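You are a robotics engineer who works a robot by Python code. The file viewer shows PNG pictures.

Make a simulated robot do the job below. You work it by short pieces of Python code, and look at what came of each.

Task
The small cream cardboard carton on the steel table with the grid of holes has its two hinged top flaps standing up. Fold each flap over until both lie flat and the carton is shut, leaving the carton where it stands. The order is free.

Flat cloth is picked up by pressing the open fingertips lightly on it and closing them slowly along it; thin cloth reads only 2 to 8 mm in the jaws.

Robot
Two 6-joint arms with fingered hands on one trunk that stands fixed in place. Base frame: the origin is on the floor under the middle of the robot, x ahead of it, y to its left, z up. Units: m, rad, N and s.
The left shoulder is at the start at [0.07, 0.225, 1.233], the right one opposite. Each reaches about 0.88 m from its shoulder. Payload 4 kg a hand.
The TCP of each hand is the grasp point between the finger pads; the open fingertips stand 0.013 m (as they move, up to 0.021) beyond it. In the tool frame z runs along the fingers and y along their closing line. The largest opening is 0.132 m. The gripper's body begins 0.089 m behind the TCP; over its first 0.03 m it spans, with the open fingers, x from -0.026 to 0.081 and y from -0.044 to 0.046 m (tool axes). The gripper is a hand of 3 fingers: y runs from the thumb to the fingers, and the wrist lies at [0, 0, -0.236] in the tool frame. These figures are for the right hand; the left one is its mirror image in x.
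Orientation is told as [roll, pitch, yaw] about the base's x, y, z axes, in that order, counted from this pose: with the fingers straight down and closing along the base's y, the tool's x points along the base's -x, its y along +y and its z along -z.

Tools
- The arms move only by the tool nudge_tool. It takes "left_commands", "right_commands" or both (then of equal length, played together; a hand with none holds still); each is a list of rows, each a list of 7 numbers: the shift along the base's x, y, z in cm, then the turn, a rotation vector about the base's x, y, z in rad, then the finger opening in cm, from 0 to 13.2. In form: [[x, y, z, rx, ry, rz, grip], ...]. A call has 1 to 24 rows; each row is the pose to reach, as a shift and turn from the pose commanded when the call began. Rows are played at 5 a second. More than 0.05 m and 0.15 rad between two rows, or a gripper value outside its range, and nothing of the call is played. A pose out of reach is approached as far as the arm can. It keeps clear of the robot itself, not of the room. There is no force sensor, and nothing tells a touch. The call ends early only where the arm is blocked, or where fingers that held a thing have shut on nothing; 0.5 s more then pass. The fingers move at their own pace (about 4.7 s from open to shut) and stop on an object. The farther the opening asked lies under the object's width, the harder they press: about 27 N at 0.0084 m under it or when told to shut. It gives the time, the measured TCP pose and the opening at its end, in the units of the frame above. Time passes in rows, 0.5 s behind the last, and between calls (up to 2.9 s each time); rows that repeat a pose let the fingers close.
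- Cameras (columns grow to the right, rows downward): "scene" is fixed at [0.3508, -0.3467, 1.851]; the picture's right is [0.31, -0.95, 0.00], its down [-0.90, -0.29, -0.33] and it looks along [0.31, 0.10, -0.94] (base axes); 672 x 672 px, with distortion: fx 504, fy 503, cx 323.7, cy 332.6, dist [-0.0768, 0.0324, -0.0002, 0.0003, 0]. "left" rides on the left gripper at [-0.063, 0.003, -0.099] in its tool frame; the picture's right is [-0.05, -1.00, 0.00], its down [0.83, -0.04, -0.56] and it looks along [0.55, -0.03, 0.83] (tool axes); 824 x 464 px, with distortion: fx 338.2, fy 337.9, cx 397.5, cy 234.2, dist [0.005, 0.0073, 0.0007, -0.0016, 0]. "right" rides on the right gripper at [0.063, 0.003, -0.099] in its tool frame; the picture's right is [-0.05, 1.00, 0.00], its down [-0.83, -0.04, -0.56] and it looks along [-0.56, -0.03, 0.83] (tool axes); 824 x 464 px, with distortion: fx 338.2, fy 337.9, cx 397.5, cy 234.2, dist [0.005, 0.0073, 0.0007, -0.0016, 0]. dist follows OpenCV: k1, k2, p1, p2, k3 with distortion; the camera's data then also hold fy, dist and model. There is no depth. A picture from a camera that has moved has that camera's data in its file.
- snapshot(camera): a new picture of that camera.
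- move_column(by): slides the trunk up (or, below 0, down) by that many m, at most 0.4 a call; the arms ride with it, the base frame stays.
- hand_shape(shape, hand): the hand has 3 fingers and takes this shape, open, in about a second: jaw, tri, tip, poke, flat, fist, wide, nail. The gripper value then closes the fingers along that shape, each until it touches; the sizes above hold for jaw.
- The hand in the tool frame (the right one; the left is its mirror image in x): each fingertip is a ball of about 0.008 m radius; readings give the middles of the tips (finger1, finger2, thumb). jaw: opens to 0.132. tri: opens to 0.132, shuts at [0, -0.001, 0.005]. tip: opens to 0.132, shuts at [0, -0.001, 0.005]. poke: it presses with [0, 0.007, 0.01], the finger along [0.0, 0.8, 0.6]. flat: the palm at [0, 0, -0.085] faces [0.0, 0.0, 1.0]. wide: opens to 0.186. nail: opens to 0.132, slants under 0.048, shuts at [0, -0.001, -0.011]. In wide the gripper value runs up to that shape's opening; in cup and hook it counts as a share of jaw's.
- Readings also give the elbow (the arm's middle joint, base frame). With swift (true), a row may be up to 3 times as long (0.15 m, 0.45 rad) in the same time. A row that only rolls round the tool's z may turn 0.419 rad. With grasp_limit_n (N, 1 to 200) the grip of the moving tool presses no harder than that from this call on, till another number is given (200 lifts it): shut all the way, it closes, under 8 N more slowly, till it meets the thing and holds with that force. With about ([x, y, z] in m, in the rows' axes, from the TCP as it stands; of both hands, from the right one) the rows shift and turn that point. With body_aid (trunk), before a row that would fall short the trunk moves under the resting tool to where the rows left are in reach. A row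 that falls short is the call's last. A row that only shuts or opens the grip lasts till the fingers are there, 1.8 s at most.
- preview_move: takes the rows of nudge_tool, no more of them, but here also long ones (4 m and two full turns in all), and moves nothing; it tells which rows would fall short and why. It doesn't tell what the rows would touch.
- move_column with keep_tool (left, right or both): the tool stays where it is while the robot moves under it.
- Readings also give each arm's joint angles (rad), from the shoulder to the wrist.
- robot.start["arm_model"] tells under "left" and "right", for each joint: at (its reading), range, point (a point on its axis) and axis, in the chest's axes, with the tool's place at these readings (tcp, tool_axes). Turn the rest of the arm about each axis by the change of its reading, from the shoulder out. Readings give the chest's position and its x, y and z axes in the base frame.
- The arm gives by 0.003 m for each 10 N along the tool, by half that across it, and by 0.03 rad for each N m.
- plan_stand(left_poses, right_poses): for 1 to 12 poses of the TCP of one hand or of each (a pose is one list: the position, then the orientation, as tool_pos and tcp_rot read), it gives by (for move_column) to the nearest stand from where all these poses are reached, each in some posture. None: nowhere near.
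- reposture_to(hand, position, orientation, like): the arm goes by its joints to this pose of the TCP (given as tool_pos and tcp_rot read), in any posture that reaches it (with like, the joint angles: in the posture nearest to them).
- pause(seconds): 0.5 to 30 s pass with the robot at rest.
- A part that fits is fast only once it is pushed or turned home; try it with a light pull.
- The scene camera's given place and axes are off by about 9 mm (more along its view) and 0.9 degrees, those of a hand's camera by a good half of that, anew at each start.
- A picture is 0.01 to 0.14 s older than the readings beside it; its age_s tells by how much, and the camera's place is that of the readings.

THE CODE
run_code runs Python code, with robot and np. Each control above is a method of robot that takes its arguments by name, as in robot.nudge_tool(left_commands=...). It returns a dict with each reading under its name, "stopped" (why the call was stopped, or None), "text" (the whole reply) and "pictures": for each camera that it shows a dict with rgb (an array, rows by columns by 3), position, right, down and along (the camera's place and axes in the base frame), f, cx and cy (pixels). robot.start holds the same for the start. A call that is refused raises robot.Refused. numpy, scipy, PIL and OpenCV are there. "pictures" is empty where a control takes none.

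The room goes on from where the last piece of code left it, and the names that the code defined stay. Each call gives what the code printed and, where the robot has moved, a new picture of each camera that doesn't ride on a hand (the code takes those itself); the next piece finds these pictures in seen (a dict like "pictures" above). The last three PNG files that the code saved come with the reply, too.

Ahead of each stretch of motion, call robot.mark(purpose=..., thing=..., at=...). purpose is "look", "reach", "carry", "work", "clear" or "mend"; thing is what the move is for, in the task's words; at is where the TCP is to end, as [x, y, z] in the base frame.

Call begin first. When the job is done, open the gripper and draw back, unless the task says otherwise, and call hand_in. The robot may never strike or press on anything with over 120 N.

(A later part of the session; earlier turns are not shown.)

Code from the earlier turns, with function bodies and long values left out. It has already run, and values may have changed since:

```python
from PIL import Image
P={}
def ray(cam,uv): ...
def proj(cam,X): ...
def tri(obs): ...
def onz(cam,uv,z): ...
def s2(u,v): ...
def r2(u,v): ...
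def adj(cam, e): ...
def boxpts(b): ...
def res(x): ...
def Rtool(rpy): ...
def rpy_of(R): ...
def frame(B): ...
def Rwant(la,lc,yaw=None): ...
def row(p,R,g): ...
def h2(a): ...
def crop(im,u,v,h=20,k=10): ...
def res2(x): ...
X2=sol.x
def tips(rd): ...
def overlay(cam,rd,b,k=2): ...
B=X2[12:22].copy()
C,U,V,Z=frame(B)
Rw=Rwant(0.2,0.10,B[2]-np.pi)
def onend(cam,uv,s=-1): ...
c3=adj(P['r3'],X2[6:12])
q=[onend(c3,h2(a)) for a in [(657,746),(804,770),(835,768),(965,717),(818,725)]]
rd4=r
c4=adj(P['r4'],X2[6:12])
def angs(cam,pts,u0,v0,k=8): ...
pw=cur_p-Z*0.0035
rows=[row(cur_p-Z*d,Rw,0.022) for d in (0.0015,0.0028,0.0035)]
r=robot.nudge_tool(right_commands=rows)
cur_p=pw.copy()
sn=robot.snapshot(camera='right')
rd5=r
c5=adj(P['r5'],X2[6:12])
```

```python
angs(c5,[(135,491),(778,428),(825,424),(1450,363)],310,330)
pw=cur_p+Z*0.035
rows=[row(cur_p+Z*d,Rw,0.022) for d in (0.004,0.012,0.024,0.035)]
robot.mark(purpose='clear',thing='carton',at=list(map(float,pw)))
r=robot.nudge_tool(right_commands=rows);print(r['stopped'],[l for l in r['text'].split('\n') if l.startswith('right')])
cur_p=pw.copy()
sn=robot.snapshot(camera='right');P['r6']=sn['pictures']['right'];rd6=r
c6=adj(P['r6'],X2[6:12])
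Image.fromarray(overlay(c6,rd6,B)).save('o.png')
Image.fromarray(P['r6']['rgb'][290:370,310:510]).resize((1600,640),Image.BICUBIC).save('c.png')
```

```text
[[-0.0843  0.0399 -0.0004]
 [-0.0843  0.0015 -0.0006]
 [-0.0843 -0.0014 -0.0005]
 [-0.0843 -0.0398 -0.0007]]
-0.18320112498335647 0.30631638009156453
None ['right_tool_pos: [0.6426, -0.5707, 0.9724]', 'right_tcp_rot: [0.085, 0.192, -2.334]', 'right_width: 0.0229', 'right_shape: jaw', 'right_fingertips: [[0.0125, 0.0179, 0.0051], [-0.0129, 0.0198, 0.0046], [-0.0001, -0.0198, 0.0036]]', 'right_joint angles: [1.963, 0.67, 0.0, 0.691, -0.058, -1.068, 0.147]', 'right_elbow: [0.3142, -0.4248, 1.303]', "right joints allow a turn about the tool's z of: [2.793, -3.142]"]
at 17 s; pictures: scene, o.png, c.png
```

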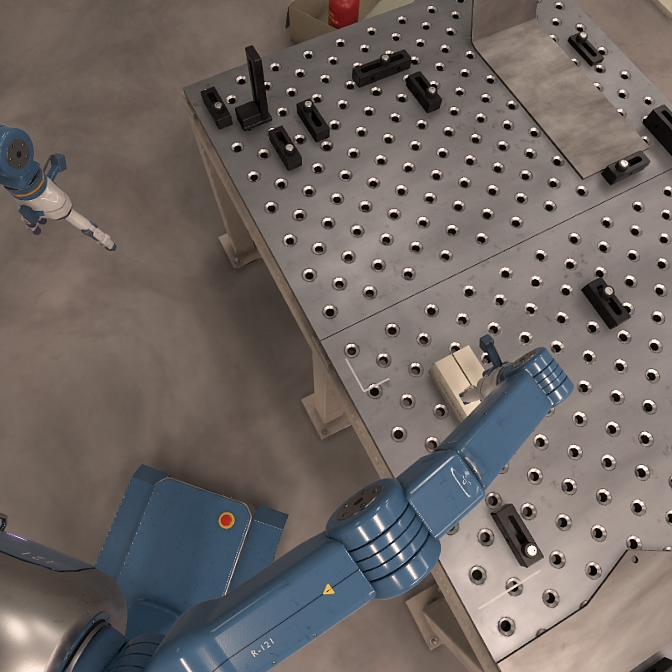

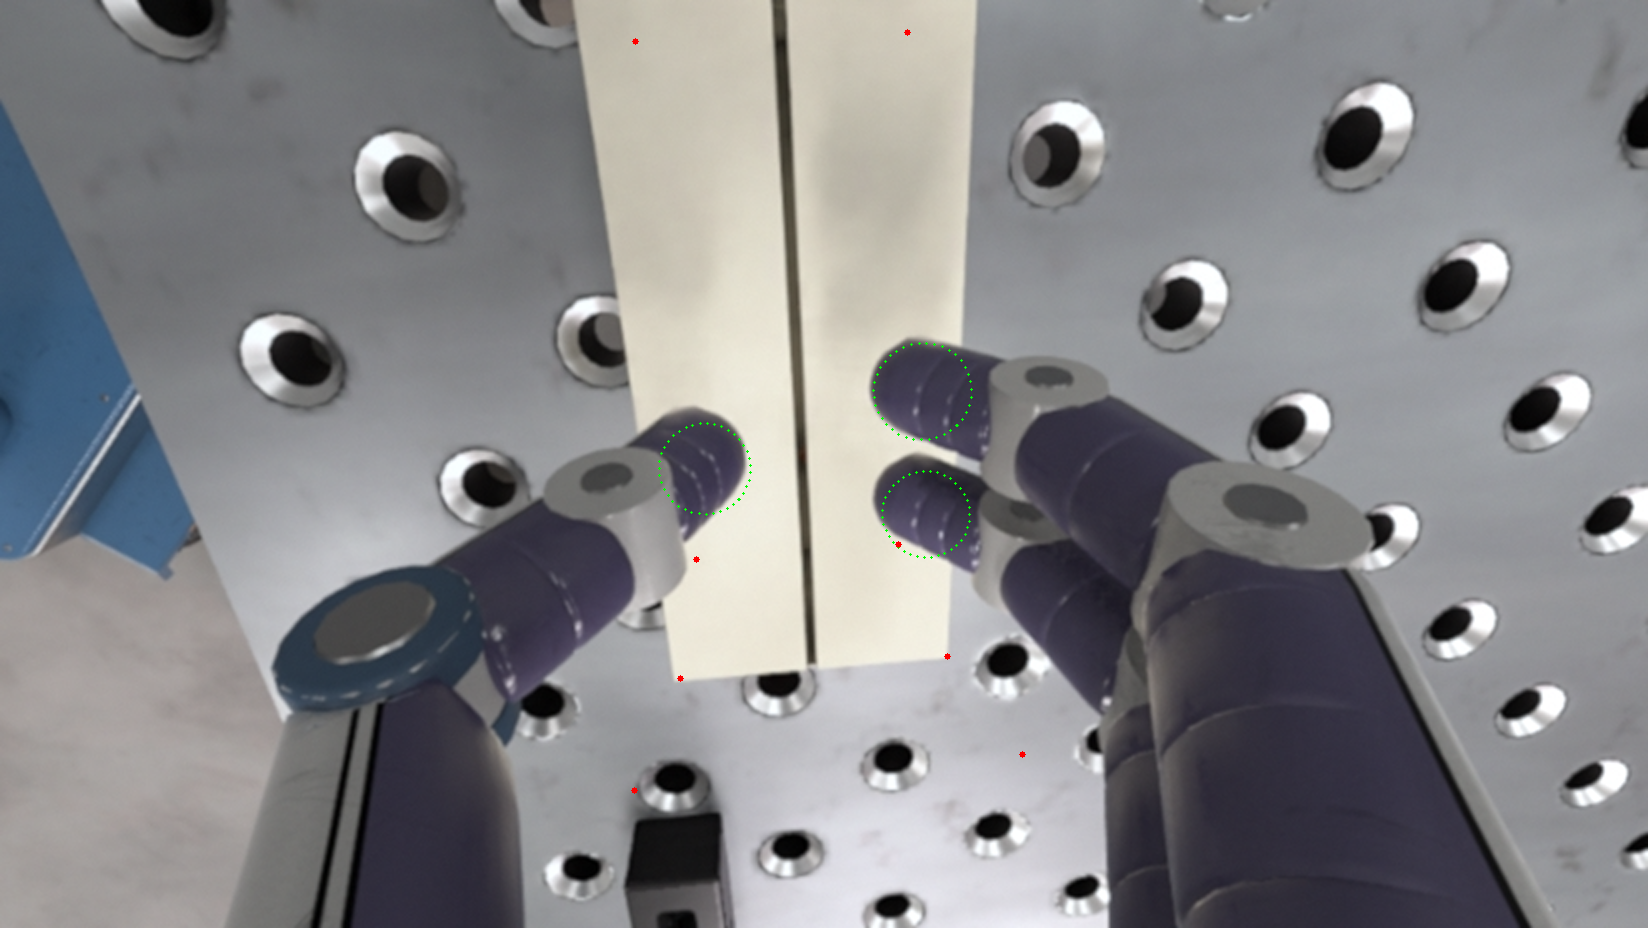

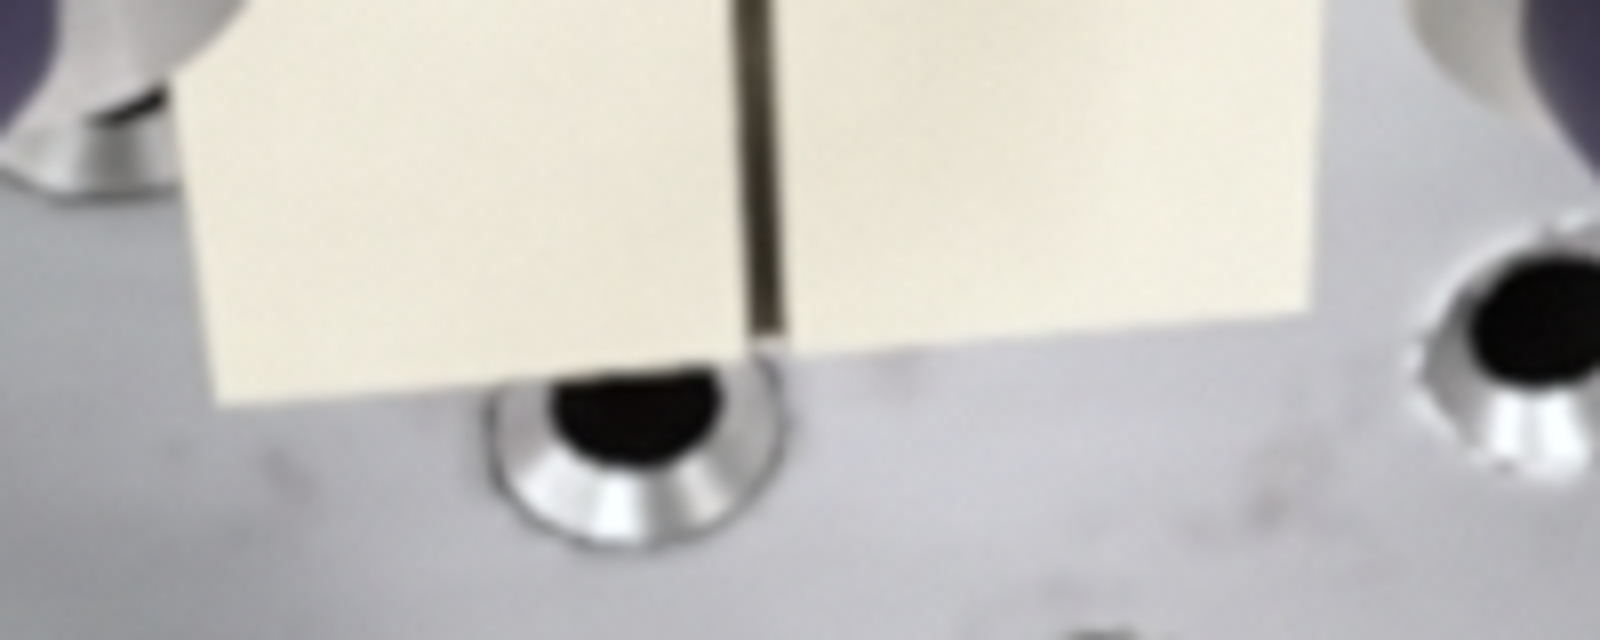

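```python
pw=np.array([0.61,-0.40,1.08])
n=18;w=np.ones(n);w[:2]=[.4,.8];w[-3:]=[.85,.6,.3];s=np.cumsum(w)/w.sum()
rows=[row(cur_p+(pw-cur_p)*np.array([t,t,1-(1-t)**1.6]),Rw,0.132) for t in s]
pv=robot.preview_move(right_commands=rows);print(pv['text'])
if pv['text'].startswith('every row'):
    robot.mark(purpose='clear',thing='carton',at=list(map(float,pw)))
    r=robot.nudge_tool(right_commands=rows);print(r['stopped'],[l for l in r['text'].split('\n') if l.startswith('right')])
    cur_p=pw.copy()
    a=robot.snapshot(camera='right')['pictures']['right'];b=robot.snapshot(camera='scene')['pictures']['scene']
    Image.fromarray(overlay(adj(a,X2[6:12]),r,B)).save('o.png')
    Image.fromarray(np.hstack([P['scene']['rgb'][320:460,410:550],b['rgb'][320:460,410:550]])).resize((1400,700),Image.BICUBIC).save('s.png')
```

```text
every row is in reach
right fingertips at the last pose, as now bent (base frame): [[0.63, -0.403, 1.081], [0.614, -0.421, 1.076], [0.595, -0.385, 1.076]]
None ['right_tool_pos: [0.6086, -0.4, 1.0813]', 'right_tcp_rot: [0.095, 0.194, -2.337]', 'right_width: 0.131', 'right_shape: jaw', 'right_fingertips: [[0.0123, 0.0742, 0.0049], [-0.0115, 0.074, 0.0054], [-0.0005, -0.0747, 0.0032]]', 'right_joint angles: [2.574, 0.532, 0.0, 1.489, -0.4, -0.859, 0.665]', 'right_elbow: [0.2456, -0.3882, 1.4519]', "right joints allow a turn about the tool's z of: [2.269, -3.491]"]
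at 22 s; pictures: scene, o.png, s.png
```

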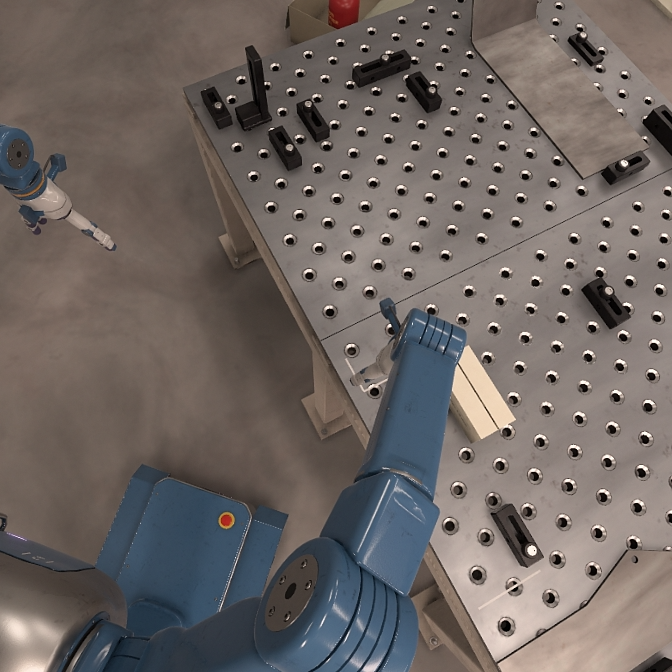

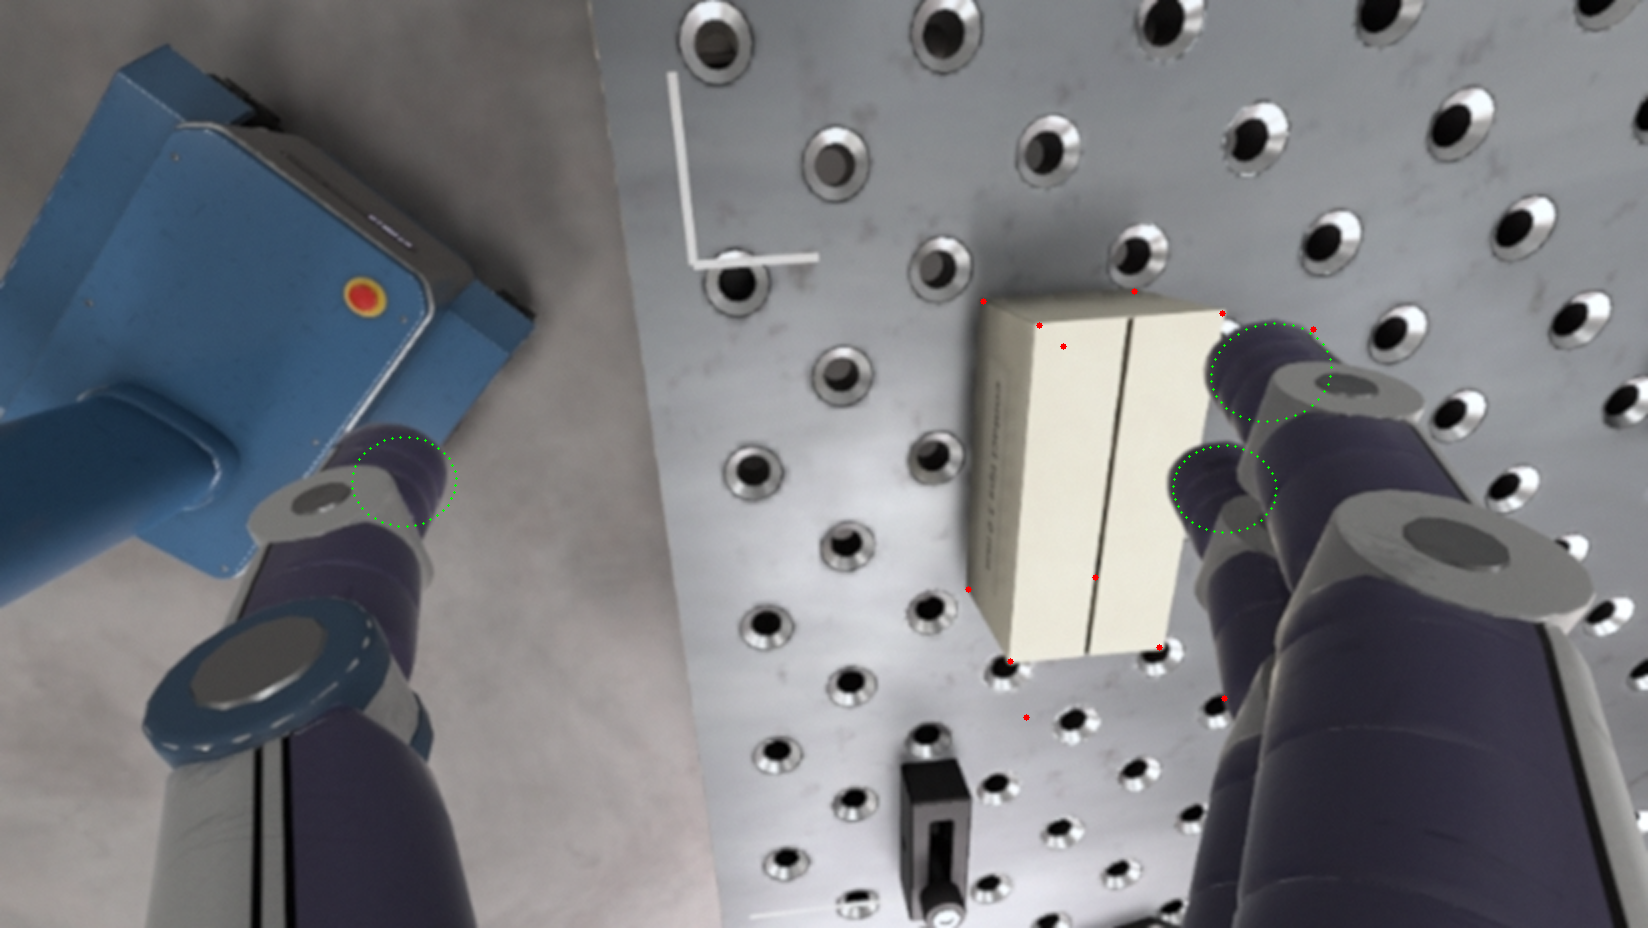

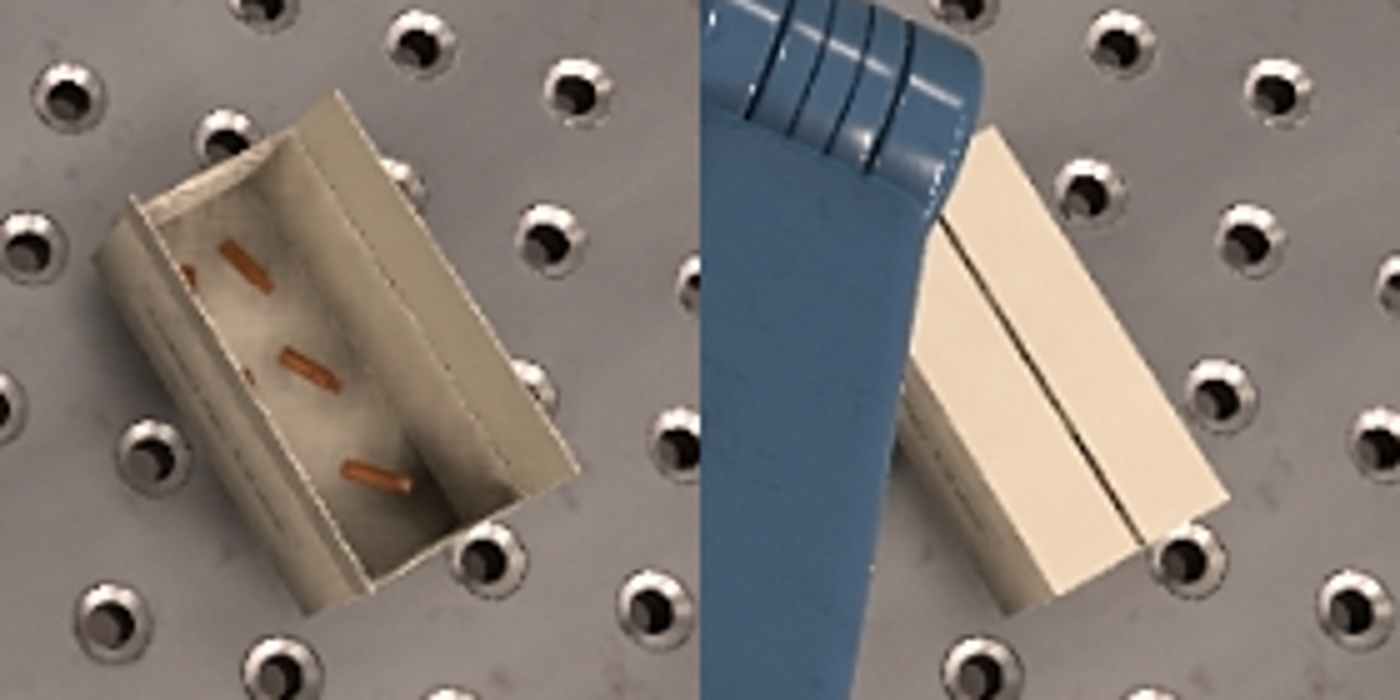

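Request:
hand_in()

```text
Handed in.
```

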